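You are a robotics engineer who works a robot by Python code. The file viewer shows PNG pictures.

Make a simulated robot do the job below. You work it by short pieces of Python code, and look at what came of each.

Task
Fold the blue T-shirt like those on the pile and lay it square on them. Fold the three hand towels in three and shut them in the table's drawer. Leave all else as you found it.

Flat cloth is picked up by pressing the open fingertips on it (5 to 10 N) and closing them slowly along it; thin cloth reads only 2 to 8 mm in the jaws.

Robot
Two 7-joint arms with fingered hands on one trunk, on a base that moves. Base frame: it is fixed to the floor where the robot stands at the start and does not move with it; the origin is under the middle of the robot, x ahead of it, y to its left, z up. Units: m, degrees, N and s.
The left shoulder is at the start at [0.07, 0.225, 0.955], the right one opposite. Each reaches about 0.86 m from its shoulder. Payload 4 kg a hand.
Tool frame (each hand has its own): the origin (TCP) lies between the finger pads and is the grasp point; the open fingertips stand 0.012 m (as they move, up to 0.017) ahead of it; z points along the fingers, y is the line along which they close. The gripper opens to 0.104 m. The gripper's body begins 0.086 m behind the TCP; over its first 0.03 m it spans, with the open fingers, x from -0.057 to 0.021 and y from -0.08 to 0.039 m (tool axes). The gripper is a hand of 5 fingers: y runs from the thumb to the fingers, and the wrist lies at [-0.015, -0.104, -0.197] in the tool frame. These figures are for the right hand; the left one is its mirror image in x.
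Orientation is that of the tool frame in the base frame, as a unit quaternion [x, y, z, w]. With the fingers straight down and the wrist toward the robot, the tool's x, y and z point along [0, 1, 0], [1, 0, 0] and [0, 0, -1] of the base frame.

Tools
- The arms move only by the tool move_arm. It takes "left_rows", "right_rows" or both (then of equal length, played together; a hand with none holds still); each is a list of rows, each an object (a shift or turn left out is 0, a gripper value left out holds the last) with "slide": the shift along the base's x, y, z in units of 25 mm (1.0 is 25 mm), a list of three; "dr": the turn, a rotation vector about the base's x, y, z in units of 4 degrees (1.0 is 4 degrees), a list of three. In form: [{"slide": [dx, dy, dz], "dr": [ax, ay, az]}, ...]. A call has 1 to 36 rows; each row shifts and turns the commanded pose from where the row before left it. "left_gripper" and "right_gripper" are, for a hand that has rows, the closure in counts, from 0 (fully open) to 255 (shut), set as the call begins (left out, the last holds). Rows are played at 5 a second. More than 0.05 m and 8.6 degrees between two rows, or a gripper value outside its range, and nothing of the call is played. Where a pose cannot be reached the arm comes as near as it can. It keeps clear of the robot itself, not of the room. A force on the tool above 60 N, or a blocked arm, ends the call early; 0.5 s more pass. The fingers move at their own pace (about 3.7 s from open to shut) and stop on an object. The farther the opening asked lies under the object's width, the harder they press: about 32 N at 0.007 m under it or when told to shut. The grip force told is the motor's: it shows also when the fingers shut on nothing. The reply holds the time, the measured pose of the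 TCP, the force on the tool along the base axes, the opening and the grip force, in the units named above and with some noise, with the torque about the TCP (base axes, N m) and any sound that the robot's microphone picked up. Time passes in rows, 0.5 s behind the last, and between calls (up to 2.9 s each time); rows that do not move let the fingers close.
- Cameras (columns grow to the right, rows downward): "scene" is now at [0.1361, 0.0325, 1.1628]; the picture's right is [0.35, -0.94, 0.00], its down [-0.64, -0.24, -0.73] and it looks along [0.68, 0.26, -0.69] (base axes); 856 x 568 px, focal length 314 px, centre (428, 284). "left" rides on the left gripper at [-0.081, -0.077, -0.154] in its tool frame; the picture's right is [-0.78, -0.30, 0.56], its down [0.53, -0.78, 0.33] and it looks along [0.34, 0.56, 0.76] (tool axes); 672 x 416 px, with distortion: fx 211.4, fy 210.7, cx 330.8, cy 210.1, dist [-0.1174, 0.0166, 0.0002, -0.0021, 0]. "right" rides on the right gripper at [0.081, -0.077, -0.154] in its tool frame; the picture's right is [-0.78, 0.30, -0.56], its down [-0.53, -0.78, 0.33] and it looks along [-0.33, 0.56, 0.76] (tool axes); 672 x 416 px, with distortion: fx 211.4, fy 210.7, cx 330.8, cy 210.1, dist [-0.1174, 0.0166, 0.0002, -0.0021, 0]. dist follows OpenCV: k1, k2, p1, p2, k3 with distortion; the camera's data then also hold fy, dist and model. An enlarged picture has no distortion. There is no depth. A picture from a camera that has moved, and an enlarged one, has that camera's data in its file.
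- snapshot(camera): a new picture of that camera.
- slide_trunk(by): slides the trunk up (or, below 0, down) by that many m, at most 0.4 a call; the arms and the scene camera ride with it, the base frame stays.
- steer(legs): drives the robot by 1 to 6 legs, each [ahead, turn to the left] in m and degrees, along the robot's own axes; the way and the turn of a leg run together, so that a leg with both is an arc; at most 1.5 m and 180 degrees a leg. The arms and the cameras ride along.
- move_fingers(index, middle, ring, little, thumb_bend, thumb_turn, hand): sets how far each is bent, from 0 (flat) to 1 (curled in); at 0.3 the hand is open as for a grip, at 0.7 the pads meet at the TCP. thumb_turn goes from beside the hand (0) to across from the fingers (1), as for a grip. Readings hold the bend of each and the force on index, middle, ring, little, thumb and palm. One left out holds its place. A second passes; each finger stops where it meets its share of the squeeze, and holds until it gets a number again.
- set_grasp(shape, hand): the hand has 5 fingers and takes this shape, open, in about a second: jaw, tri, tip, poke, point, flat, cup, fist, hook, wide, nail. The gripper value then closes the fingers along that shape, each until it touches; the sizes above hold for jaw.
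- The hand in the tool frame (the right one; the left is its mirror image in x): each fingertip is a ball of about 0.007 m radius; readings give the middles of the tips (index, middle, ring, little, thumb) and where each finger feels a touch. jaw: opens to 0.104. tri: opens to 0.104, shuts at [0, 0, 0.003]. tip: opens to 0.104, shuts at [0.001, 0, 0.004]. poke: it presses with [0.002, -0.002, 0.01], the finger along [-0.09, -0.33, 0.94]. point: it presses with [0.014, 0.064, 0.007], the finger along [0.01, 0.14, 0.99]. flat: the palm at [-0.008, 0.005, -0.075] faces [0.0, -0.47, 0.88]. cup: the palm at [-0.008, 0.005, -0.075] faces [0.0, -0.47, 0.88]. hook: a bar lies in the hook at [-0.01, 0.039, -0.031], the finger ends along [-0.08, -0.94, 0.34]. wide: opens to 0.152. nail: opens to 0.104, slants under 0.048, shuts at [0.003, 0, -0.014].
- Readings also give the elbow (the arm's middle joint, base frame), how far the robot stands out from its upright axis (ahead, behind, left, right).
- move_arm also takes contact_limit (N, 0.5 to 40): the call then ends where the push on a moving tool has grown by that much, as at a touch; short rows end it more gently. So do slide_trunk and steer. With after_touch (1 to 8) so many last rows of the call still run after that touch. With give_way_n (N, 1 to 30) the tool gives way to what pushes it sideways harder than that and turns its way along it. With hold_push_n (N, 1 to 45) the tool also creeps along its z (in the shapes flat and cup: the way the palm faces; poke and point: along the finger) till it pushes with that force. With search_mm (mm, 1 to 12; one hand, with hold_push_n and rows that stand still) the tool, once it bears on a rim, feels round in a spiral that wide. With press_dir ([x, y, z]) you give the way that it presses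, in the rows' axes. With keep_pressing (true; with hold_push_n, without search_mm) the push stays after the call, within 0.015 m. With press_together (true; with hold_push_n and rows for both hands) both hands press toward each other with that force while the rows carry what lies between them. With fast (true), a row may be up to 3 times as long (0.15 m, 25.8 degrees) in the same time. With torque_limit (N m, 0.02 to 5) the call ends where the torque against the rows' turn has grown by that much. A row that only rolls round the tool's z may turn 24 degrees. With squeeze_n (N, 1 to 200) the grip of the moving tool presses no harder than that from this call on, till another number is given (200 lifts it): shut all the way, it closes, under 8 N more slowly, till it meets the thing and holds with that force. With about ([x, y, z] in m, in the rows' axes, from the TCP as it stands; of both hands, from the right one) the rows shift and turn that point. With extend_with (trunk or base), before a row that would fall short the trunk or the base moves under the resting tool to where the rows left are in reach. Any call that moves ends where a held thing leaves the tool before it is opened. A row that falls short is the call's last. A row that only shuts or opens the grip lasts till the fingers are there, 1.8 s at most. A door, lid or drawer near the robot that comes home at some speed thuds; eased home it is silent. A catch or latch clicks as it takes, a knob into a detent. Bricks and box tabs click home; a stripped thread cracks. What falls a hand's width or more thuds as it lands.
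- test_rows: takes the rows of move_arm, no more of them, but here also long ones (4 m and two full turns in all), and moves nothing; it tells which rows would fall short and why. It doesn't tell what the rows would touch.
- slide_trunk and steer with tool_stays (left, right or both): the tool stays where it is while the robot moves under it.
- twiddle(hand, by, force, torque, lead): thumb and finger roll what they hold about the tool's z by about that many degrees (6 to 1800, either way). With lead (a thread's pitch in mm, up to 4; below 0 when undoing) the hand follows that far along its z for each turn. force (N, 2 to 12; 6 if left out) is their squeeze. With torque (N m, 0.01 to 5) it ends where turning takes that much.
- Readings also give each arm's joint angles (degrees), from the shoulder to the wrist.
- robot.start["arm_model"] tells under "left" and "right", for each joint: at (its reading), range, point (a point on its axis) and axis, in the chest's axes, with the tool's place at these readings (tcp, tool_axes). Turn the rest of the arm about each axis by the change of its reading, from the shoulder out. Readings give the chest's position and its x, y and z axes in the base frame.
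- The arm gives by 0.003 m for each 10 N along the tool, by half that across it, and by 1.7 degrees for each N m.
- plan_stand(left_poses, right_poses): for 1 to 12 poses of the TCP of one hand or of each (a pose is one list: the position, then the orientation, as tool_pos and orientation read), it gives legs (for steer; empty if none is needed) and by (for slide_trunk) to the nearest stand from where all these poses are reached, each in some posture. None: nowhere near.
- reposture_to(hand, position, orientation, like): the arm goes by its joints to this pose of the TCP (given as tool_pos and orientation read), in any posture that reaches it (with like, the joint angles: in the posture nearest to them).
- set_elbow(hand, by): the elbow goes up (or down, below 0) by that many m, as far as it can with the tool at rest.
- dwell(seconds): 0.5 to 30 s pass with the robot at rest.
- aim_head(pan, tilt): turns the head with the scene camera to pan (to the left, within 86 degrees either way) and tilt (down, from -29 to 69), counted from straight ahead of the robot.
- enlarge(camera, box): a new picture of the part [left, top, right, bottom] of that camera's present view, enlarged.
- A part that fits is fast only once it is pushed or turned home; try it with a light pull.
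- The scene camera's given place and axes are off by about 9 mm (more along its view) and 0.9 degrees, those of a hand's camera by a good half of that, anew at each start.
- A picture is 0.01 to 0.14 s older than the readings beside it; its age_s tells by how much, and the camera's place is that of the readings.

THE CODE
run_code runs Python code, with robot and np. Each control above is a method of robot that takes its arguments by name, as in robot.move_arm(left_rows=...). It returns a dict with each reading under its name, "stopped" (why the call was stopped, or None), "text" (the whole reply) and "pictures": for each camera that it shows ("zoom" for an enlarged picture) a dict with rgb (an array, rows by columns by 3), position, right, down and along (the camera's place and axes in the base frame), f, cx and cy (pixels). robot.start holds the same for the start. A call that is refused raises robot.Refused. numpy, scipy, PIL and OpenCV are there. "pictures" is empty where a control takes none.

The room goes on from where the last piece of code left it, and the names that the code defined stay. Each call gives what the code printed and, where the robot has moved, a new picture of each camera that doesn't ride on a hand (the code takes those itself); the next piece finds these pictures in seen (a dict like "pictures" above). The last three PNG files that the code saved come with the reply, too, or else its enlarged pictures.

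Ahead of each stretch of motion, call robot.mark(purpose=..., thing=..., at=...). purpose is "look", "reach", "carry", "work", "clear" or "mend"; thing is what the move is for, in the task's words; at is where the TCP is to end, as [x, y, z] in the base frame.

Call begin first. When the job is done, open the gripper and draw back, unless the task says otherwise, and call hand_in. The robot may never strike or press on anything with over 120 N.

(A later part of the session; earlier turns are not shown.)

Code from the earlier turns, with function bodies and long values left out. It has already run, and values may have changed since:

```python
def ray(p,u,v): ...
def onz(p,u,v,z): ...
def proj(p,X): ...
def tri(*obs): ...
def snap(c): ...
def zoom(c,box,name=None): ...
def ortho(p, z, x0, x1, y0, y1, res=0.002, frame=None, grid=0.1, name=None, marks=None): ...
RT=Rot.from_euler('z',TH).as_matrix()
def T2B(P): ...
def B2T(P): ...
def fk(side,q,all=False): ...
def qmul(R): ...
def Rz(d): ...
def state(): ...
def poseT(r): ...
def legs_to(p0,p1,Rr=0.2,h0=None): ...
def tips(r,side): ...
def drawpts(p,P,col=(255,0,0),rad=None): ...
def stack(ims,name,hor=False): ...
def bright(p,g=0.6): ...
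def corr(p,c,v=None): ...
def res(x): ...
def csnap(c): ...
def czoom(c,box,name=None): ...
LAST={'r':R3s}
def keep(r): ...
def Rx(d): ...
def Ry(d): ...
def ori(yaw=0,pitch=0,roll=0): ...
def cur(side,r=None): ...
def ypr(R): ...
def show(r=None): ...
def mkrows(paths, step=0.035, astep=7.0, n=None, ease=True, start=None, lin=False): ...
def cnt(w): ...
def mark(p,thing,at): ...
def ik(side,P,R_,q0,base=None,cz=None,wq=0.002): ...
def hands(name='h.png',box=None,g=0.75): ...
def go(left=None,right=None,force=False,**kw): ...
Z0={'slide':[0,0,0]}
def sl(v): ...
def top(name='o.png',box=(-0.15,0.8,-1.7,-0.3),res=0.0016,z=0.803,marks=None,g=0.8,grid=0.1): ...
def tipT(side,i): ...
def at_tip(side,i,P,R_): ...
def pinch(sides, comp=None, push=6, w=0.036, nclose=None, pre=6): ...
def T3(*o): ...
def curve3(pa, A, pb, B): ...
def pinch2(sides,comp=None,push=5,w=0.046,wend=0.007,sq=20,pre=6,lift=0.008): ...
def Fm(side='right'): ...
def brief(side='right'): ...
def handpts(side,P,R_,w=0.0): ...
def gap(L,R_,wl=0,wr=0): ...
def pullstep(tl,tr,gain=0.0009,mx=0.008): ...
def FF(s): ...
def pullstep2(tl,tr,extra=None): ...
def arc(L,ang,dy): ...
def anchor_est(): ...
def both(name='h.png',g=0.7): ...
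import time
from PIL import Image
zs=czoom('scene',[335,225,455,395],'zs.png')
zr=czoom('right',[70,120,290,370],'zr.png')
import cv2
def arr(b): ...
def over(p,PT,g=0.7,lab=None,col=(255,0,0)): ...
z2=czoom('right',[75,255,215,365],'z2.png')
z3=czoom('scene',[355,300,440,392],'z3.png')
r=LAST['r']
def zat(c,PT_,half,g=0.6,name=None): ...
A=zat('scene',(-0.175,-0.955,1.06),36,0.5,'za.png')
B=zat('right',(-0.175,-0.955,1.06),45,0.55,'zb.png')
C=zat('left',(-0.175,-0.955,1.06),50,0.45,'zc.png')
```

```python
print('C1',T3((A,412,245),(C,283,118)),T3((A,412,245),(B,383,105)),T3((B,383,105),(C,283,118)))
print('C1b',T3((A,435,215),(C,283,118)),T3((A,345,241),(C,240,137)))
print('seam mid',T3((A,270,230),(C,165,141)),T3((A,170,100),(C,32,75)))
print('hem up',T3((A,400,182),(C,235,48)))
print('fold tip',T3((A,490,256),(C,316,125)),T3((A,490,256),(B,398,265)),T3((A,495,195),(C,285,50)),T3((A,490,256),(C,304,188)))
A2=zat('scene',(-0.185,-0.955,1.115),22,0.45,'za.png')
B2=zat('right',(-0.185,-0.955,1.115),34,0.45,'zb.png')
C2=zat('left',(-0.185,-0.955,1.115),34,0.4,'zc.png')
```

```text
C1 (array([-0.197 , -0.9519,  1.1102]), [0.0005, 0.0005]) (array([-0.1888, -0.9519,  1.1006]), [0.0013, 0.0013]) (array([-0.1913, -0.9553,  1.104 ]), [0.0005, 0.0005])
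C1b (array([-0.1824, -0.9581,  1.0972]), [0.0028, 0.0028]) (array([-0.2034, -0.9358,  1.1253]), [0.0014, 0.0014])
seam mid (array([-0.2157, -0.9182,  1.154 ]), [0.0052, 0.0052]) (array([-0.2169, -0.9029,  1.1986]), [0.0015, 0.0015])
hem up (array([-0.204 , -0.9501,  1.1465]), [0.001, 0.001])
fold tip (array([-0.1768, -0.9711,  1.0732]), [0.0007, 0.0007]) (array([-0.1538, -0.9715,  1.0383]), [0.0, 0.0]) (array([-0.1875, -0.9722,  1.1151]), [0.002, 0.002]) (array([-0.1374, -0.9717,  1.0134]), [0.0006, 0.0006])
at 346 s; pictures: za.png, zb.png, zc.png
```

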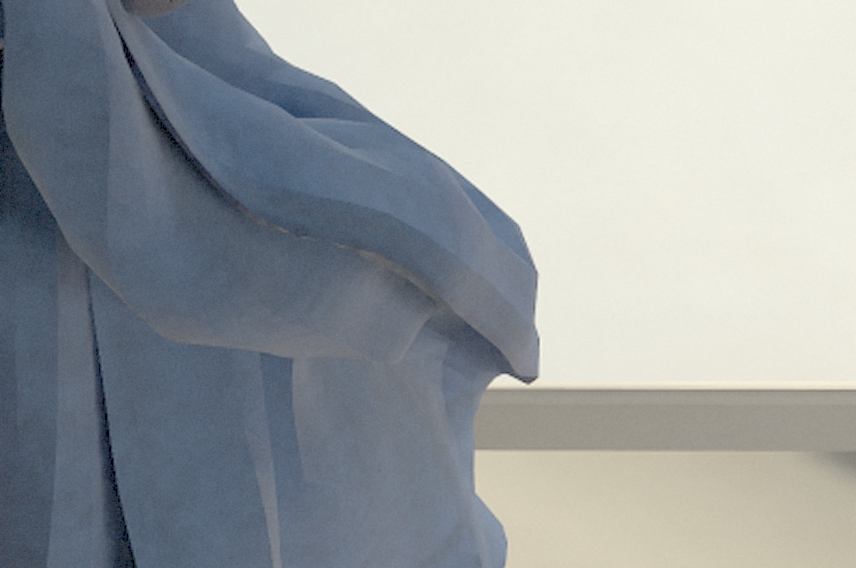

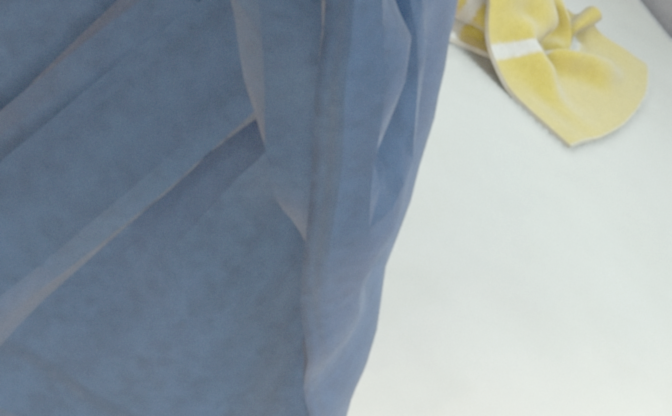

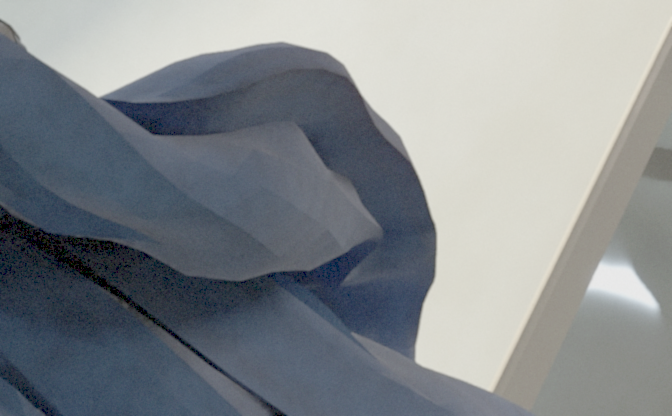

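```python
def hs(psi,th,side='right'):
    p,t=np.radians(psi),np.radians(th)
    z=np.array([np.cos(p)*np.cos(t),np.sin(p)*np.cos(t),np.sin(t)])
    y=np.array([np.sin(p),-np.cos(p),0.]) if side=='right' else np.array([-np.sin(p),np.cos(p),0.])
    return np.column_stack([np.cross(y,z),y,z])
print(np.round(ori(0,0),2), np.round(hs(90,-90),2))
am=robot.start['arm_model']['right']
print({k:(v if k not in('joints',) else [j['range'] for j in v]) for k,v in am.items()} if isinstance(am,dict) else am)
r=LAST['r']
qR=r['right_joint angles']; qL=r['left_joint angles']
for psi,th in [(90,-45),(90,-20),(70,-30),(70,0),(50,-20),(50,0),(30,0)]:
    print(psi,th,ik('right',np.array([-0.27,-0.93,1.02]),hs(psi,th),qR))
for yaw,pit in [(-45,-35),(-45,-60),(-45,-80),(-70,-60)]:
    print('L',yaw,pit,ik('left',np.array([-0.17,-0.95,1.50]),ori(yaw,pit),qL))
```

```text
[[ 0.  1.  0.]
 [ 1.  0.  0.]
 [ 0.  0. -1.]] [[ 0.  1.  0.]
 [ 1. -0.  0.]
 [ 0.  0. -1.]]
{'at': [75.24, 36.0, -51.88, 109.87, -127.37, 103.59, -124.7], 'range': [[-66.0, 170.0], [-23.0, 147.0], [-147.0, 147.0], [2.0, 144.0], [-164.0, 164.0], [-115.0, 115.0], [-172.0, 172.0]], 'point': [[0.0698, -0.1551, 0.0001], [0.0698, -0.2251, 0.0001], [0.1473, -0.2833, -0.0203], [0.3401, -0.4063, -0.0583], [0.3889, -0.3338, -0.0073], [0.4527, -0.1655, 0.1025], [0.4857, -0.1656, 0.0585]], 'axis': [[0.0, -1.0, -0.0001], [-0.2546, 0.0001, -0.967], [0.7824, -0.5878, -0.206], [-0.1506, -0.4994, 0.8532], [0.3025, 0.7983, 0.5207], [-0.6566, 0.5705, -0.4933], [0.6005, -0.0003, -0.7996]], 'slides': [False, False, False, False, False, False, False], 'tcp': [0.5568, -0.1506, -0.0949], 'tool_axes': [[0.0014, 1.0, 0.0006], [1.0, -0.0014, -0.0017], [-0.0017, 0.0006, -1.0]]}
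90 -45 (array([-18.76112564,   1.7236767 , -21.37339898, 119.38183968,
        19.35800458, -50.54155595,  29.22339338]), np.float64(6.476785422207907e-05), np.float64(6.1021276407045605e-05))
90 -20 (array([-15.73921819,  16.58475337, -26.18987933, 107.50964149,
        66.55790887, -24.21252312,  14.61850225]), np.float64(2.6491940982137327e-05), np.float64(1.3290188769629514e-05))
70 -30 (array([-33.51775415, -14.64143337, -13.32838229, 116.05232825,
        28.64162855, -29.29719594,  16.80891847]), np.float64(6.386949094437192e-05), np.float64(6.761512179053379e-05))
70 0 (array([-10.11644543,  23.92286203, -50.20013801,  96.51473695,
        54.88817857,  26.14439948,  45.5032235 ]), np.float64(0.00013160659029663553), np.float64(0.0001131872428066018))
50 -20 (array([-33.82641301,  -5.51057882, -28.30331589, 108.27428474,
        95.21693189,  15.13847275, -34.2188052 ]), np.float64(0.00018359839373792626), np.float64(0.00019489176585308474))
50 0 (array([-22.02274022,   7.80262228, -40.96282138,  94.16460826,
        54.49767065,  35.0515553 ,  31.25020371]), np.float64(0.00011115424287452137), np.float64(8.936925054463714e-05))
30 0 (array([-25.85017656,  -7.14421771, -37.93966427,  86.07087165,
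        51.15150611,  51.2293049 ,  25.48964731]), np.float64(0.00012513023130843686), np.float64(9.455106958593261e-05))
L -45 -35 (array([104.22321205,  45.53304183, -69.28354788, 124.38584895,
        67.77201914, -53.67406729,  48.84243276]), np.float64(9.863882195593154e-05), np.float64(8.172130554639535e-05))
L -45 -60 (array([ 91.04145106,  52.58112805, -72.06665281, 136.12034627,
        18.24505326, -39.55635132,  78.95964925]), np.float64(4.126305605486672e-05), np.float64(2.8717926231244507e-05))
L -45 -80 (array([ 61.28149524,  46.92435835, -57.47075024, 136.7935501 ,
       -23.28424713, -34.92288522,  91.43449274]), np.float64(3.668912947385737e-05), np.float64(4.2036442134855334e-05))
L -70 -60 (array([100.98522584,  56.76895854, -87.27899484, 120.0542474 ,
         9.50825587,   6.21247225,  92.51588443]), np.float64(6.961845150900423e-05), np.float64(6.494175466762813e-05))
at 346 s; pictures: none, as the robot has not moved
```

```python
mark('mend','blue T-shirt',(-0.25,-1.07,1.04))
r=go(left=[(np.array([-0.15,-0.95,1.50]),ori(-50,-55))],right=[(np.array([-0.25,-1.07,1.04]),hs(85,-25))],rg=cnt(0.07),still=2)
keep(robot.aim_head(pan=0,tilt=48))
show()
both()
```

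```text
t 348.8 stopped: None | base [-0.646 -0.96   0.4  ] chest z 1.4268
  left [-0.1495 -0.9498  1.5009] ypr [-50.6 -55.    0.6] F [ 1.1 -0.5 -0.6] w 0.0 g 32.1 ff [0.1, 0.0, 0.0, 0.0, 0.1, 0.0] q [100.2, 54.1, -79.9, 128.4, 32.9, -27.3, 70.2] elb [-0.37 -0.48  1.47]
  right [-0.2505 -1.0699  1.0399] ypr [-5.3  0.  65.3] F [ 2.3 -0.4  0. ] w 0.0672 g 0.2 ff [0.0, 0.0, 0.1, 0.0, 0.0, 0.1] q [-20.4, 33.5, -14.1, 114.0, 79.1, -24.1, 15.6] elb [-0.65 -1.36  1.16]
   ["left joints allow a turn about the tool's z of: [320.0, -120.0]", "right joints allow a turn about the tool's z of: [0.0, 0.0]"]
t 350.0 stopped: None | base [-0.646 -0.96   0.4  ] chest z 1.4268
  left [-0.15   -0.9499  1.5007] ypr [-50.6 -55.    0.6] F [ 1.4 -0.3 -0.1] w 0.0 g 31.8 ff [0.0, 0.0, 0.0, 0.0, 0.0, 0.0] q [100.2, 54.1, -79.9, 128.5, 32.8, -27.3, 70.2] elb [-0.37 -0.48  1.47]
  right [-0.2507 -1.0702  1.0401] ypr [-5.2 -0.  65.3] F [ 2.3 -0.4  0. ] w 0.0672 g 0.1 ff [0.0, 0.1, 0.0, 0.0, 0.0, 0.0] q [-20.4, 33.5, -14.1, 114.1, 79.1, -24.1, 15.6] elb [-0.65 -1.36  1.16]
at 350 s; pictures: scene, h.png
```

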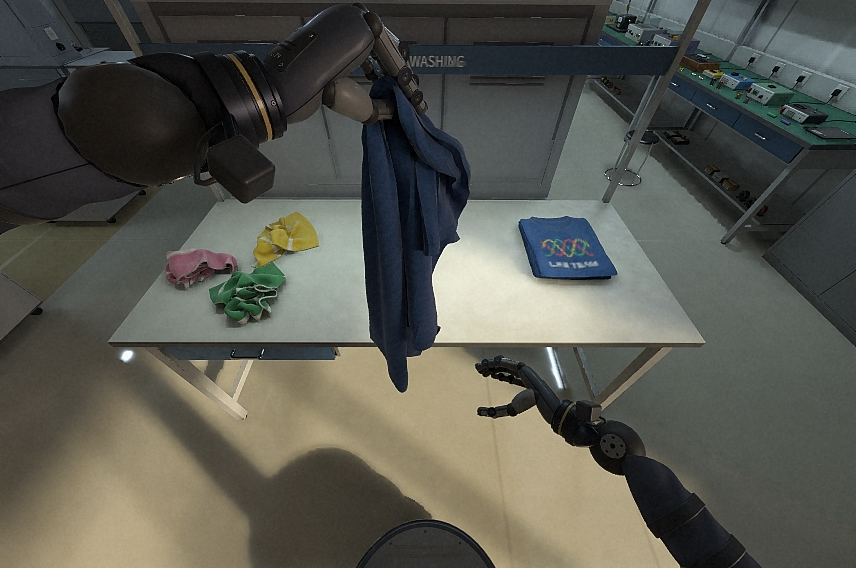

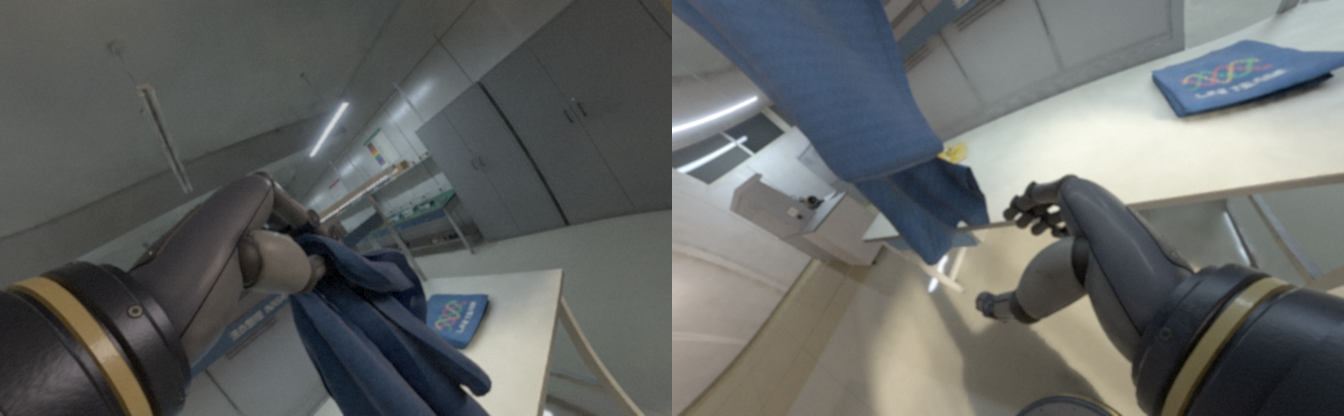

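```python
B=czoom('right',[120,60,340,280],'zb.png'); Image.fromarray(cv2.resize(arr(bright(B,0.7)),None,fx=1.6,fy=1.6,interpolation=cv2.INTER_CUBIC)).save('zb.png')
A=czoom('scene',[350,230,470,400],'za.png'); Image.fromarray(arr(bright(A,0.5))).save('za.png')
```

```text
at 350 s; pictures: zb.png, za.png
```

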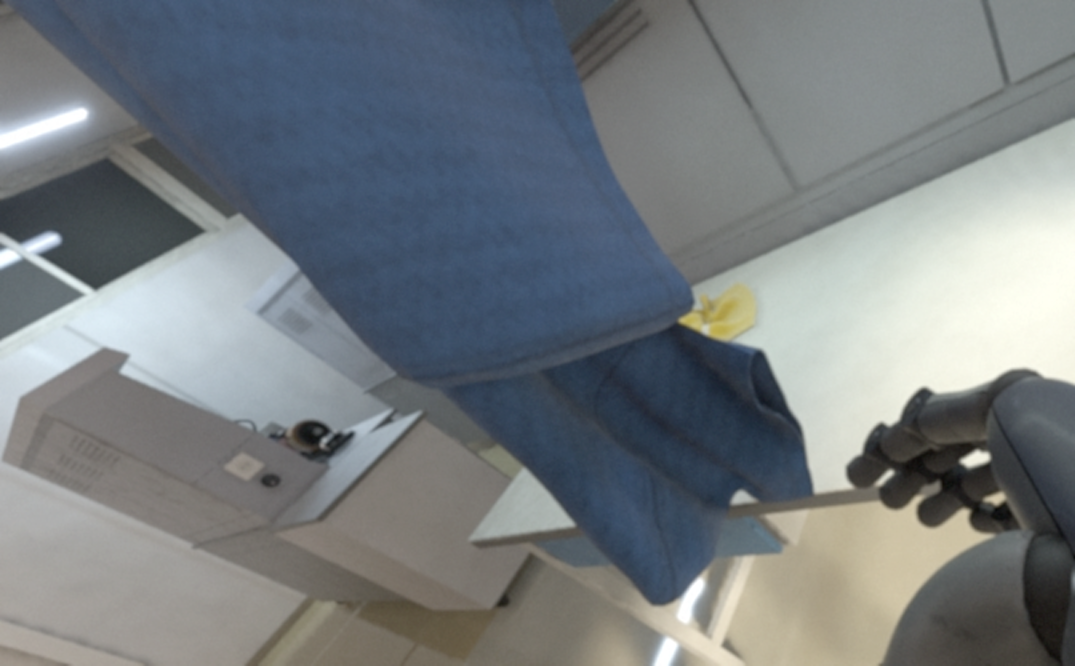

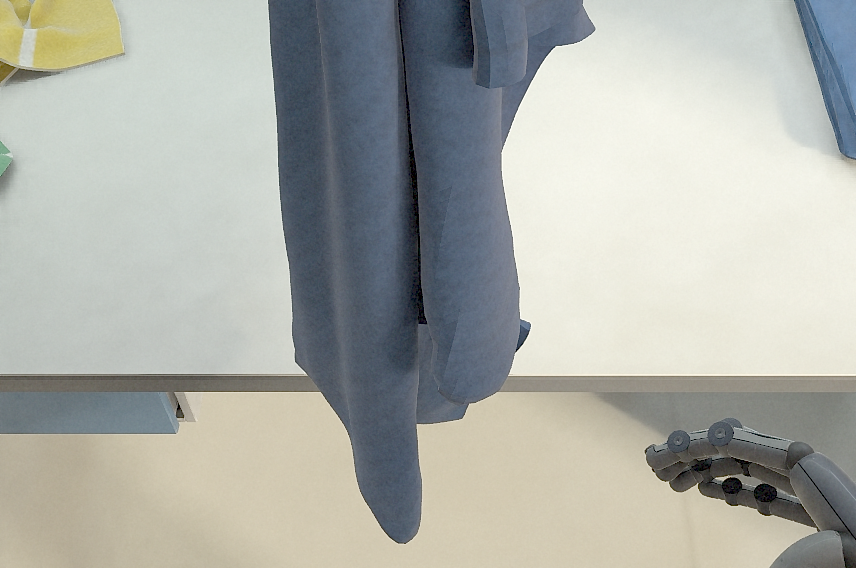

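```python
k=1.6
print('tip',T3((A,402,543),(B,662/k,603/k)))
print('C2',T3((A,519,290),(B,692/k,305/k)),'round',T3((A,470,400),(B,420/k,382/k)))
print('sleeve tip',T3((A,462,420),(B,812/k,493/k)),T3((A,530,325),(B,757/k,350/k)))
tipP=T3((A,402,543),(B,662/k,603/k))[0]
# outline of the cone 3 cm above the tip
for z in (tipP[2]+0.02,tipP[2]+0.04):
    print(z,[np.round(B2T(np.array(onz(A,u,v,z))),3) for u,v in [(370,510),(421,510),(358,480),(421,480)]])
B3=zat('right',tipP+[0,0,0.03],40,0.6,'zb.png')
```

```text
tip (array([-0.2392, -0.914 ,  0.9919]), [0.0001, 0.0001])
C2 (array([-0.1335, -0.9836,  1.104 ]), [0.0039, 0.0039]) round (array([-0.2369, -0.956 ,  1.1552]), [0.0029, 0.0029])
sleeve tip (array([-0.1266, -0.949 ,  0.9392]), [0.0004, 0.0004]) (array([-0.1295, -0.9931,  1.0647]), [0.0012, 0.0012])
1.0119 [array([-0.227, -0.895,  1.012]), array([-0.227, -0.926,  1.012]), array([-0.207, -0.886,  1.012]), array([-0.207, -0.925,  1.012])]
1.0319 [array([-0.236, -0.897,  1.032]), array([-0.236, -0.927,  1.032]), array([-0.217, -0.889,  1.032]), array([-0.217, -0.927,  1.032])]
at 350 s; pictures: zb.png
```

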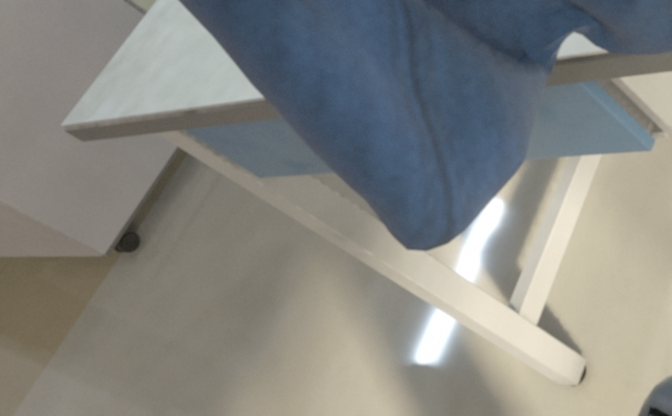

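```python
def ray(p,u,v):
    o=B2T(np.array(p['position'],float))
    z0=o[2]
    for dz in (-0.1,0.1):
        q=B2T(np.array(onz(p,u,v,z0+dz),float)); d=q-o
        al=RT.T@np.array(p['along'])
        if d@al>0: return o,d/np.linalg.norm(d)
def onpl(p,u,v,P0,n):
    o,d=ray(p,u,v); n=np.array(n,float); t=((np.array(P0)-o)@n)/(d@n); return o+t*d
for uv in [(415,248),(370,208),(270,100),(180,0),(450,238),(528,158),(550,70),(575,33),(610,52),(455,200),(415,70)]:
    print(uv,np.round(onpl(B3,*uv,(0,-0.918,0),(0,1,0)),3))
for uv in [(662,603),(812,493),(757,350),(800,430),(740,490)]:
    print(uv,np.round(onpl(B,uv[0]/k,uv[1]/k,(0,-0.94,0),(0,1,0)),3))
```

```text
Traceback (most recent call last):
  File "code113", line 6, in ray
    q=B2T(np.array(onz(p,u,v,z0+dz),float)); d=q-o
                   ~~~^^^^^^^^^^^^^
  File "code2", line 14, in onz
    o,d=ray(p,u,v); return o+d*(z-o[2])/d[2]
        ~~~^^^^^^^
  File "code113", line 6, in ray
    q=B2T(np.array(onz(p,u,v,z0+dz),float)); d=q-o
                   ~~~^^^^^^^^^^^^^
  File "code2", line 14, in onz
    o,d=ray(p,u,v); return o+d*(z-o[2])/d[2]
        ~~~^^^^^^^
RecursionError: maximum recursion depth exceeded
at 350 s; pictures: none, as the robot has not moved
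```

```python
def ray(p,u,v):
    f=p['f']; fy=p.get('fy',f) or f
    if p.get('dist') is not None and np.any(np.array(p['dist'])!=0):
        K=np.array([[f,0,p['cx']],[0,fy,p['cy']],[0,0,1.]])
        xy=cv2.undistortPointsIter(np.array([[[u,v]]],float),K,np.array(p['dist'],float),None,None,(cv2.TERM_CRITERIA_COUNT|cv2.TERM_CRITERIA_EPS,100,1e-9))[0,0]
    else: xy=((u-p['cx'])/f,(v-p['cy'])/fy)
    d=np.array(p['right'])*xy[0]+np.array(p['down'])*xy[1]+np.array(p['along'])
    return np.array(p['position'],float),d/np.linalg.norm(d)
def rayT(p,u,v):
    o,d=ray(p,u,v); return B2T(o),B2T(o+d)-B2T(o)
def onpl(p,u,v,P0,n):
    o,d=rayT(p,u,v); n=np.array(n,float); t=((np.array(P0)-o)@n)/(d@n); return o+t*d
pr=csnap('right')
for p_ in (pr,B3,A):
    o,d=ray(p_,100,80); print(np.round(proj(p_,o+0.3*d),2))
print('tip',T3((A,402,543),(B,662/k,603/k)))
for uv in [(415,248),(370,208),(270,100),(180,0),(450,238),(528,158),(550,70),(575,33),(610,52),(455,200),(415,70)]:
    print(uv,np.round(onpl(B3,*uv,(0,-0.918,0),(0,1,0)),3))
for uv in [(662,603),(812,493),(757,350),(800,430),(740,490)]:
    print(uv,np.round(onpl(B,uv[0]/k,uv[1]/k,(0,-0.94,0),(0,1,0)),3))
```

```text
[100.  80.]
[100.  80.]
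[100.  80.]
tip (array([-0.2392, -0.914 ,  0.9919]), [0.0001, 0.0001])
(415, 248) [-0.244 -0.918  0.998]
(370, 208) [-0.241 -0.918  1.018]
(270, 100) [-0.233 -0.918  1.06 ]
(180, 0) [-0.225 -0.918  1.093]
(450, 238) [-0.235 -0.918  0.988]
(528, 158) [-0.198 -0.918  0.972]
(550, 70) [-0.166 -0.918  0.978]
(575, 33) [-0.147 -0.918  0.975]
(610, 52) [-0.142 -0.918  0.955]
(455, 200) [-0.225 -0.918  0.992]
(415, 70) [-0.199 -0.918  1.026]
(662, 603) [-0.249 -0.94   1.011]
(812, 493) [-0.118 -0.94   0.929]
(757, 350) [-0.068 -0.94   1.029]
(800, 430) [-0.085 -0.94   0.964]
(740, 490) [-0.164 -0.94   0.994]
at 350 s; pictures: none, as the robot has not moved
```

```python
mark('mend','blue T-shirt',(-0.24,-1.04,1.02))
r=go(left=[(np.array([-0.10,-0.95,1.50]),ori(-14,-55))],right=[(np.array([-0.24,-1.04,1.025]),hs(52,-12))],rg=cnt(0.06),still=5)
pr=csnap('right'); 
A=zat('scene',(-0.19,-0.98,1.02),55,0.5,'za.png')
B=zat('right',(-0.19,-0.98,1.02),100,0.65,'zb.png')
```

```text
t 352.4 stopped: None | base [-0.646 -0.96   0.4  ] chest z 1.4258
  left [-0.1008 -0.9496  1.5001] ypr [-14.  -55.   -0.2] F [ 2.1 -0.2  0.1] w 0.0 g 31.9 ff [0.0, 0.0, 0.1, 0.0, 0.1, 0.0] q [101.3, 32.7, -80.0, 127.7, 16.5, -82.5, 83.6] elb [-0.3  -0.57  1.49]
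  right [-0.2403 -1.04    1.0249] ypr [-38.2   0.1  78.1] F [ 2.  -3.3 -2.2] w 0.0588 g 0.1 ff [0.0, 0.0, 0.1, 0.0, 0.0, 0.0] q [-30.5, 8.6, -17.1, 109.8, 65.1, 5.6, 17.2] elb [-0.73 -1.23  1.13]
   ["left joints allow a turn about the tool's z of: [70.0, -40.0]", "right joints allow a turn about the tool's z of: [0.0, -280.0]"]
at 354 s; pictures: scene, za.png, zb.png
```

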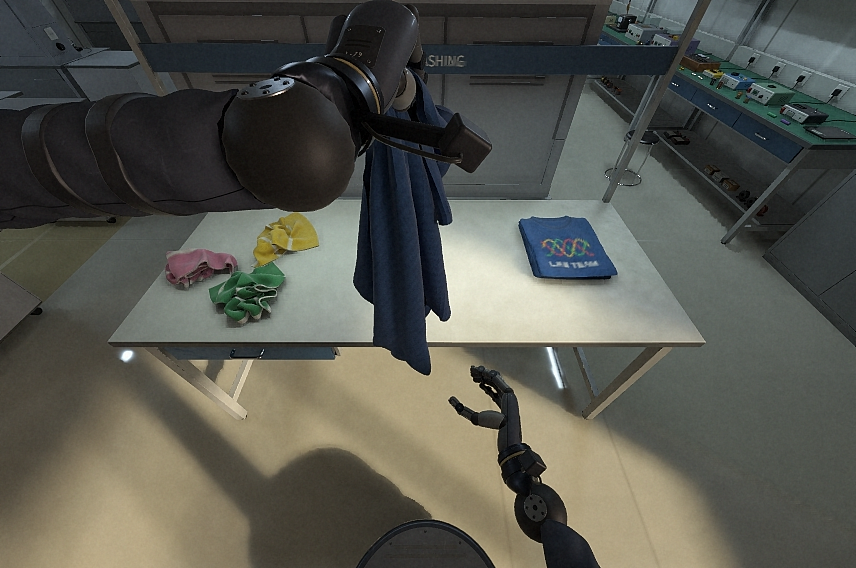

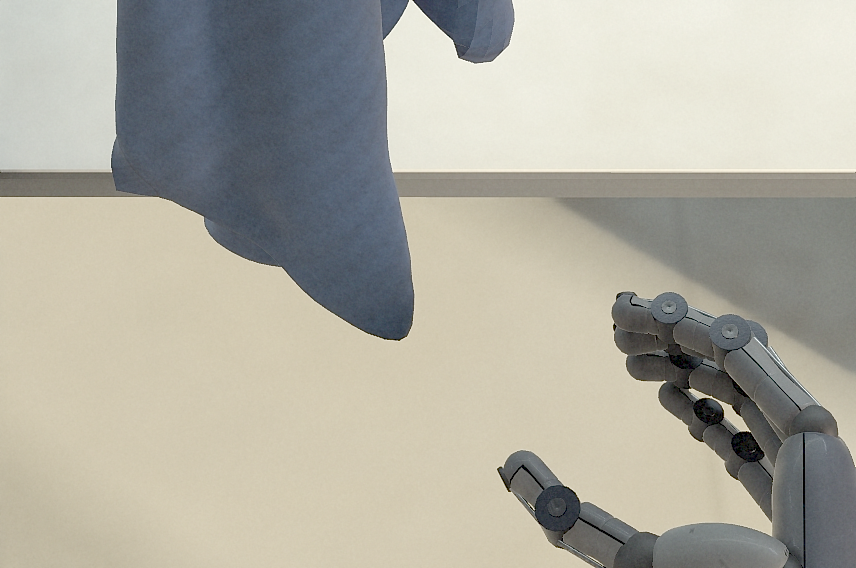

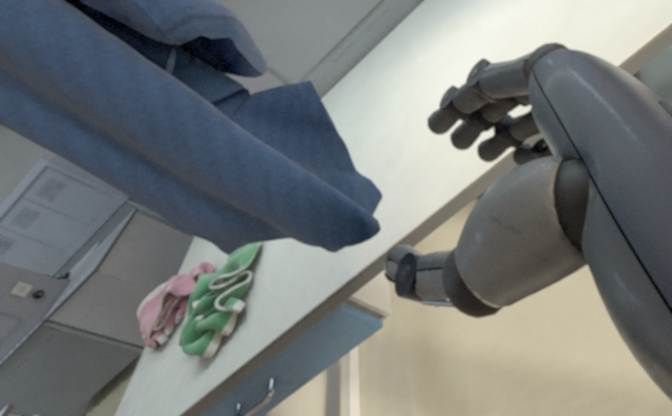

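```python
print('tip',T3((A,402,339),(B,378,228)))
t=T3((A,402,339),(B,378,228))[0]
print('left pts',T3((A,283,267),(B,292,238)),T3((A,117,188),(B,228,253)),T3((A,320,303),(B,335,250)))
print('sleeve tip?',T3((A,210,232),(B,381,198)))
for uv in [(412,300),(405,240),(390,160)]:
    print(uv,[np.round(onpl(A,*uv,(0,0,z),(0,0,1)),3) for z in (t[2]+0.02,t[2]+0.05)])
print([np.round(B2T(np.array(x)),3) for x in tips(LAST['r'],'right')])
```

```text
tip (array([-0.1998, -0.9708,  0.9916]), [0.0008, 0.0008])
left pts (array([-0.1857, -0.9212,  1.0233]), [0.0014, 0.0014]) (array([-0.1545, -0.8521,  1.0329]), [0.0011, 0.0011]) (array([-0.1895, -0.9345,  0.9964]), [0.0031, 0.0031])
sleeve tip? (array([-0.0872, -0.8975,  0.9131]), [0.0265, 0.0265])
(412, 300) [array([-0.193, -0.974,  1.012]), array([-0.208, -0.974,  1.042])]
(405, 240) [array([-0.166, -0.972,  1.012]), array([-0.182, -0.971,  1.042])]
(390, 160) [array([-0.127, -0.966,  1.012]), array([-0.146, -0.965,  1.042])]
[array([-0.208, -1.058,  1.03 ]), array([-0.21 , -1.062,  1.013]), array([-0.214, -1.068,  0.997]), array([-0.223, -1.08 ,  0.985]), array([-0.268, -1.014,  1.024])]
at 354 s; pictures: none, as the robot has not moved
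```

```python
P=np.array([-0.186,-0.956,1.013])
mark('reach','blue T-shirt',P)
r=go(right=[(P,hs(52,-12))],step=0.025)
r=keep(robot.move_arm(right_rows=[Z0]*10,right_gripper=255)); show()
A=zat('scene',(-0.19,-0.96,1.02),45,0.5,'za.png')
B=zat('right',(-0.19,-0.96,1.02),70,0.65,'zb.png')
```

```text
t 355.2 stopped: None | base [-0.646 -0.96   0.4  ] chest z 1.4268
  left [-0.1008 -0.9496  1.4999] ypr [-14.  -55.   -0.2] F [ 1.9 -0.9  0.7] w 0.0 g 32.4 ff [0.1, 0.0, 0.1, 0.1, 0.0, 0.0] q [101.2, 32.7, -80.1, 127.8, 16.3, -82.5, 83.6] elb [-0.3  -0.57  1.49]
  right [-0.1858 -0.9558  1.0128] ypr [-38.2  -0.1  77.8] F [ 2.6 -2.4 -2.1] w 0.0588 g 0.1 ff [0.0, 0.1, 0.1, 0.1, 0.0, 0.0] q [-20.6, -5.9, -19.3, 97.5, 71.2, 4.4, -0.1] elb [-0.67 -1.15  1.11]
   ["right joints allow a turn about the tool's z of: [0.0, -240.0]"]
t 360.0 stopped: None | base [-0.646 -0.96   0.4  ] chest z 1.4268
  left [-0.1007 -0.9497  1.5   ] ypr [-14.  -55.   -0.2] F [ 1.8 -0.8  0.7] w 0.0 g 32.2 ff [0.0, 0.0, 0.0, 0.0, 0.0, 0.0] q [101.2, 32.7, -80.0, 127.8, 16.3, -82.5, 83.6] elb [-0.3  -0.57  1.49]
  right [-0.1858 -0.9561  1.0129] ypr [-38.2  -0.1  77.8] F [ 2.5 -2.5 -2.1] w 0.0 g 32.2 ff [0.1, 0.1, 0.1, 0.0, 0.0, 0.0] q [-20.7, -5.9, -19.3, 97.6, 71.1, 4.4, -0.1] elb [-0.67 -1.15  1.11]
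   ["right joints allow a turn about the tool's z of: [0.0, -240.0]"]
at 360 s; pictures: scene, za.png, zb.png
```

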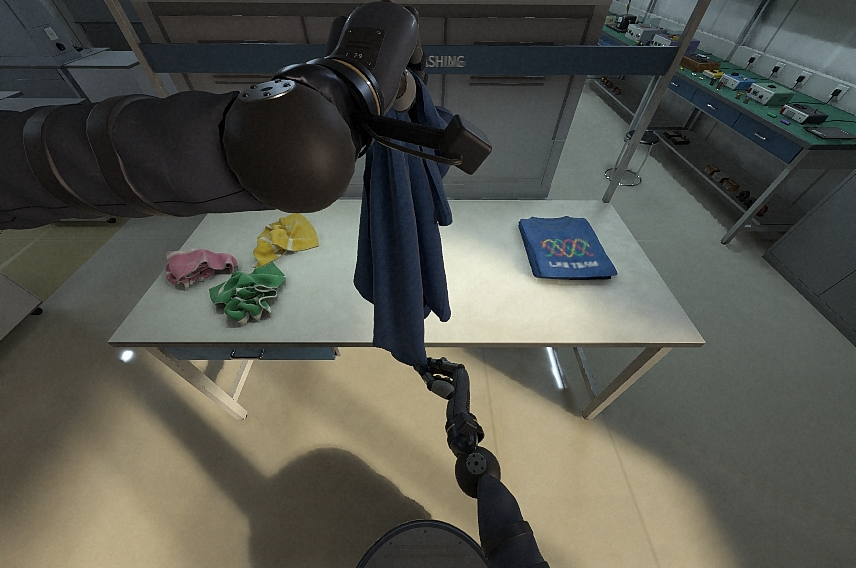

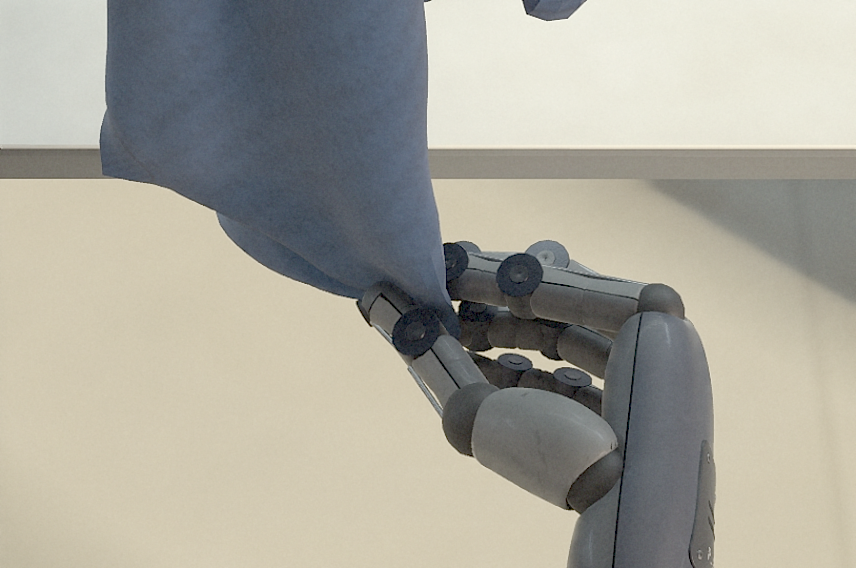

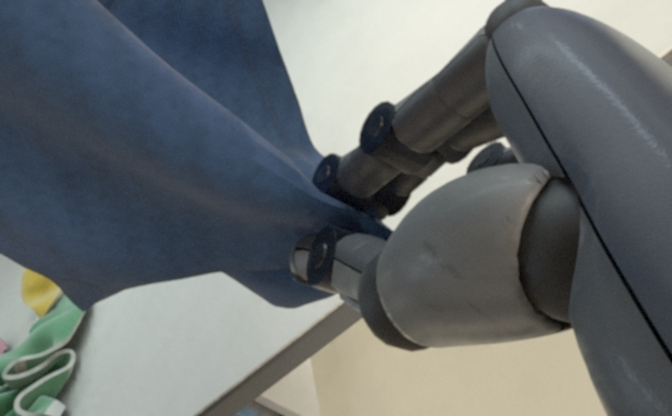

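```python
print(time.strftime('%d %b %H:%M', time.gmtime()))
P=np.array([-0.17,-1.10,1.52])
mark('mend','blue T-shirt',P)
r=go(left=[(np.array([-0.14,-0.86,1.42]),ori(-35,-50)),(np.array([-0.17,-0.74,1.30]),ori(-50,-40))],
     right=[(np.array([-0.18,-1.09,1.25]),hs(65,-25)),(P,ori(55,-45))],still=3)
both()
```

```text
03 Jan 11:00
Traceback (most recent call last):
  File "code118", line 5, in <module>
    r=go(left=[(np.array([-0.14,-0.86,1.42]),ori(-35,-50)),(np.array([-0.17,-0.74,1.30]),ori(-50,-40))],
  File "code15", line 10, in go
    raise RuntimeError('NOT MOVED: '+t)
RuntimeError: NOT MOVED: right hand would fall short: row 12, 13, 14, 15, 17, 19 (row 12: joint 3, 4, 5 at its end (1 is at the shoulder); short by 0.026 m and 7.0 degrees; another posture of the arm reaches the last pose; with extend_with the robot looks for a place from which the rows are in reach)
left fingertips at the last pose, as now bent (base frame): [[0.604, -0.376, 1.298], [0.617, -0.361, 1.298], [0.62, -0.344, 1.3], [0.623, -0.328, 1.311], [0.606, -0.363, 1.293]]
right fingertips at the last pose, as now bent (base frame): [[0.719, -0.702, 1.519], [0.736, -0.704, 1.519], [0.752, -0.716, 1.52], [0.764, -0.727, 1.53], [0.723, -0.714, 1.509]]
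at 360 s; pictures: scene
```

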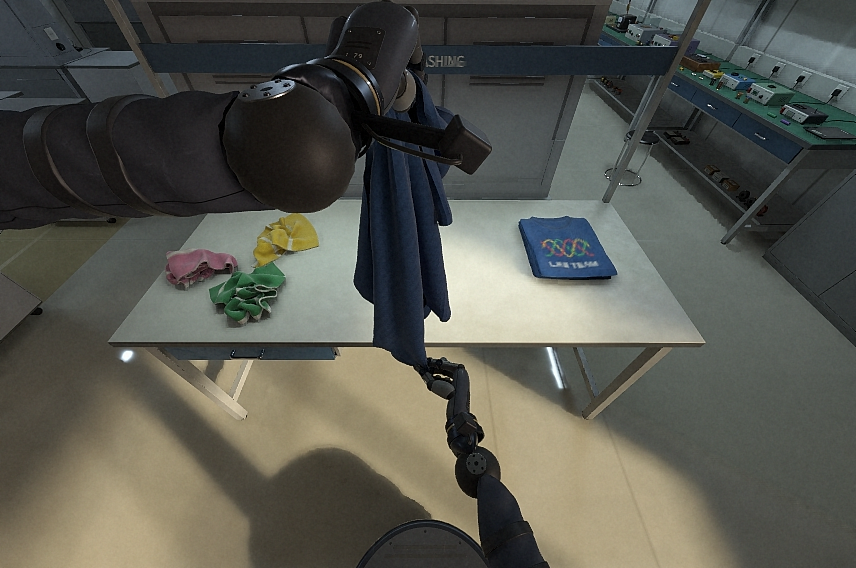

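```python
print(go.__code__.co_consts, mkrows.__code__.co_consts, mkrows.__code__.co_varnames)
x=mkrows({'right':[(np.array([-0.18,-1.09,1.25]),hs(65,-25))]})
print(type(x), x.keys() if isinstance(x,dict) else len(x))
```

```text
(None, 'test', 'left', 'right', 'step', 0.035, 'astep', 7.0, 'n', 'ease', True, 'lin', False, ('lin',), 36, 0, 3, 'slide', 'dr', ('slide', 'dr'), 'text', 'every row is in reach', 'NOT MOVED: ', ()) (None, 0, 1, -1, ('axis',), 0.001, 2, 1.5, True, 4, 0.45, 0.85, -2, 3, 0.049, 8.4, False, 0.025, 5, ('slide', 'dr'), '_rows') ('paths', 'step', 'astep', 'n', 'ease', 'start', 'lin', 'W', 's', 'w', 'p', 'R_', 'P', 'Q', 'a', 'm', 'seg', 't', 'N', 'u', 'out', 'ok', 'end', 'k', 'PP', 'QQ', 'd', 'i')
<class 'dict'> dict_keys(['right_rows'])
at 360 s; pictures: none, as the robot has not moved
```

```python
def dry(left=None,right=None,full=False,**kw):
    paths={s:w for s,w in (('left',left),('right',right)) if w}
    rows=mkrows(paths,**kw)
    n=len(list(rows.values())[0])
    if n>36:
        rows={k_:v[:36] for k_,v in rows.items()}
    t=robot.test_rows(**rows)['text']
    return (n,t if full else ' | '.join(l[:230] for l in t.split('\n') if 'fingertips' not in l))
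V=lambda *a: np.array(a,float)
for nm,w in {
 'a':[(V(-0.15,-1.06,1.15),ori(45,-30)),(V(-0.12,-1.08,1.52),ori(50,-50))],
 'b':[(V(-0.15,-1.04,1.12),hs(85,-45)),(V(-0.10,-1.06,1.30),ori(45,-35)),(V(-0.10,-1.06,1.52),ori(50,-50))],
 'c':[(V(-0.14,-1.04,1.12),ori(30,-25)),(V(-0.10,-1.08,1.52),ori(35,-50))],
 'd':[(V(-0.12,-1.06,1.25),hs(80,-30)),(V(-0.10,-1.06,1.52),hs(85,-30))],
 'e':[(V(-0.12,-1.06,1.25),hs(80,-40)),(V(-0.10,-1.06,1.52),ori(25,-25,35))],
 }.items(): print(nm,dry(right=w))
```

```text
a (26, 'every row is in reach')
b (24, 'every row is in reach')
c (26, 'every row is in reach')
d (17, 'right hand would fall short: row 11, 12, 13, 15 (row 11: joint 3, 5 at its end (1 is at the shoulder); short by 0.023 m and 1.0 degrees; another posture of the arm reaches the last pose; with extend_with the robot looks for a plac')
e (17, 'right hand would fall short: row 8, 9 (row 8: joint 3, 5 at its end (1 is at the shoulder); short by 0.023 m and 4.0 degrees; another posture of the arm reaches the last pose; with extend_with the robot looks for a place from whic')
at 360 s; pictures: scene
```

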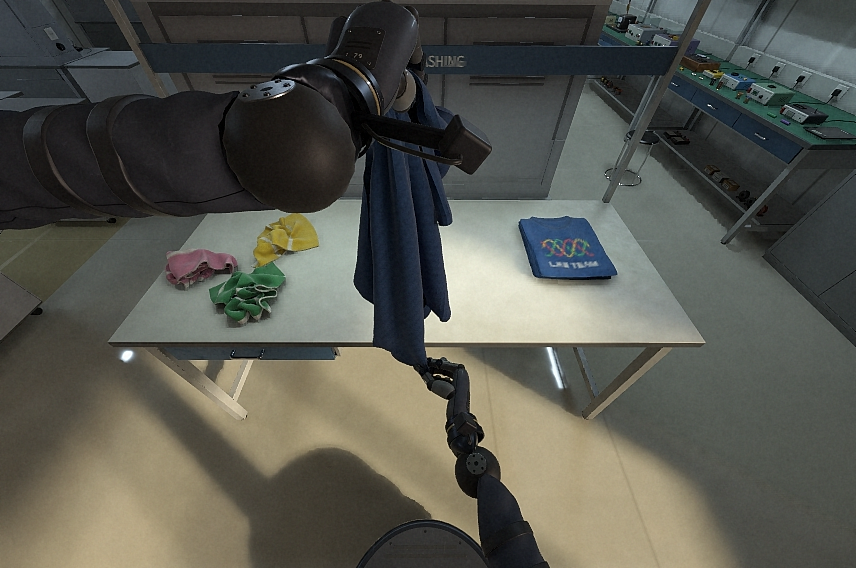

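```python
P=V(-0.13,-1.06,1.53)
mark('mend','blue T-shirt',P)
r=go(left=[(V(-0.12,-0.86,1.45),ori(-30,-50)),(V(-0.15,-0.70,1.32),ori(-50,-40))],
     right=[(V(-0.15,-1.06,1.15),ori(45,-30)),(P,ori(50,-50))],still=3)
both()
```

```text
t 366.3 stopped: None | base [-0.646 -0.96   0.4  ] chest z 1.4261
  left [-0.1494 -0.7002  1.32  ] ypr [-50.1 -39.9   0.4] F [ 2.4 -2.9  1.7] w 0.0 g 32.3 ff [0.1, 0.0, 0.0, 0.0, 0.0, 0.0] q [89.0, 89.5, -93.0, 117.3, 153.3, -23.8, -68.7] elb [-0.55 -0.41  1.42]
  right [-0.1302 -1.0592  1.5295] ypr [ 50.  -49.8  -0.3] F [ 4.3  0.3 -4.9] w 0.0 g 31.9 ff [0.0, 0.0, 0.0, 0.0, 0.0, 0.0] q [59.3, 32.6, -12.1, 120.3, 70.4, -68.3, 9.7] elb [-0.32 -1.36  1.3 ]
   ["left joints allow a turn about the tool's z of: [160.0, -10.0]", "right joints allow a turn about the tool's z of: [140.0, -190.0]"]
at 367 s; pictures: scene, h.png
```

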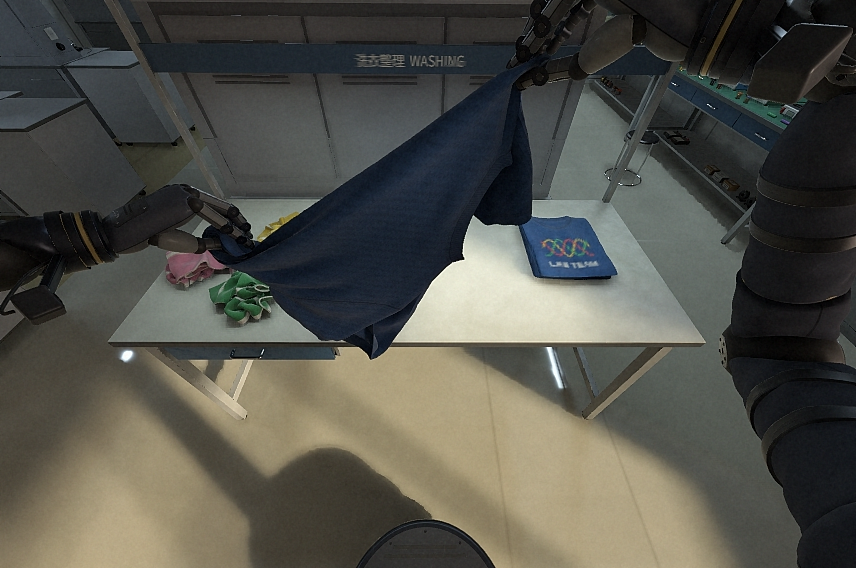

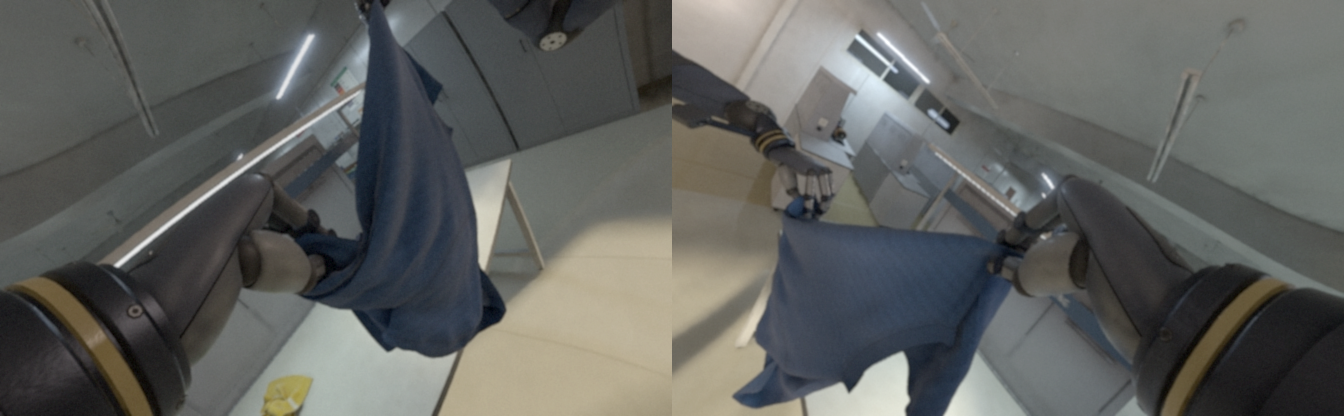

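```python
w=[(V(-0.16,-0.76,1.20),ori(-45,-25)),(V(-0.20,-0.72,1.15),ori(-40,-15))]
print(dry(left=w))
mark('clear','blue T-shirt',w[-1][0])
r=go(left=w,lg=cnt(0.09),n=14,still=4)
both()
```

```text
(8, 'every row is in reach')
t 371.4 stopped: None | base [-0.646 -0.96   0.4  ] chest z 1.4265
  left [-0.2001 -0.7196  1.1496] ypr [-39.8 -15.   -0.3] F [ 2.6 -1.2  1.6] w 0.0902 g 0.1 ff [0.0, 0.0, 0.0, 0.0, 0.1, 0.0] q [87.3, 83.3, -111.2, 127.6, 59.4, -20.4, 18.8] elb [-0.52 -0.41  1.42]
  right [-0.1304 -1.0594  1.5295] ypr [ 50.  -49.8  -0.3] F [ 3.3 -0.4 -4.4] w 0.0 g 32.1 ff [0.1, 0.0, 0.0, 0.0, 0.0, 0.1] q [59.2, 32.6, -12.1, 120.4, 70.5, -68.2, 9.7] elb [-0.32 -1.36  1.3 ]
   ["left joints allow a turn about the tool's z of: [0.0, 0.0]"]
at 372 s; pictures: scene, h.png
```

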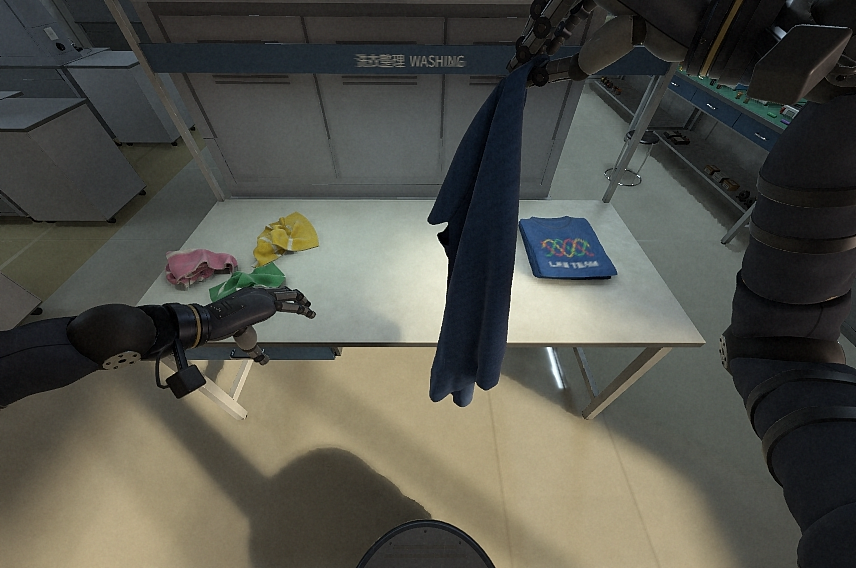

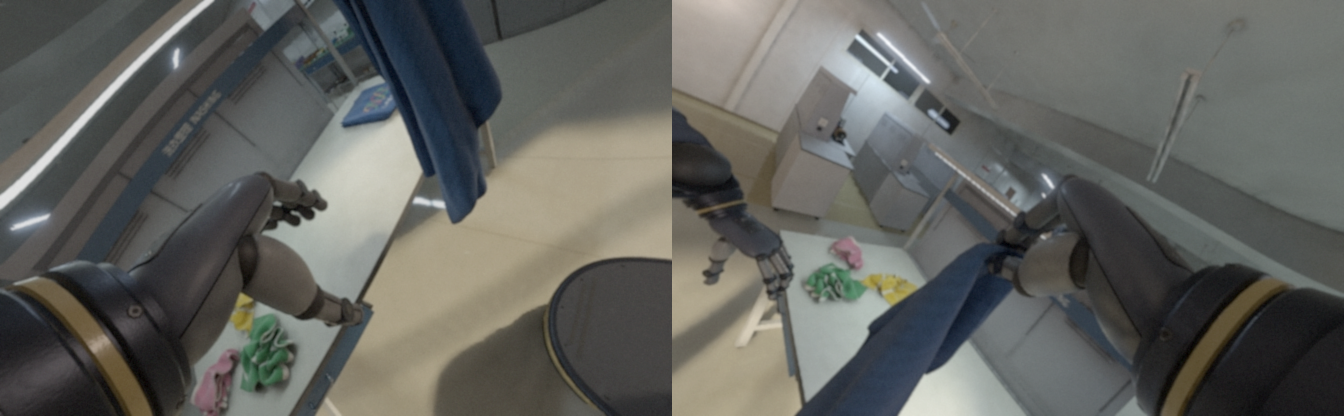

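```python
A=czoom('scene',[415,300,525,415],'za.png'); Image.fromarray(arr(bright(A,0.5))).save('za.png')
B=czoom('left',[370,60,530,230],'zb.png'); Image.fromarray(cv2.resize(arr(bright(B,0.55)),None,fx=1.5,fy=1.5,interpolation=cv2.INTER_CUBIC)).save('zb.png')
C=czoom('scene',[400,50,560,310],'zc.png'); Image.fromarray(arr(bright(C,0.45))).save('zc.png')
```

```text
at 376 s; pictures: za.png, zb.png, zc.png
```

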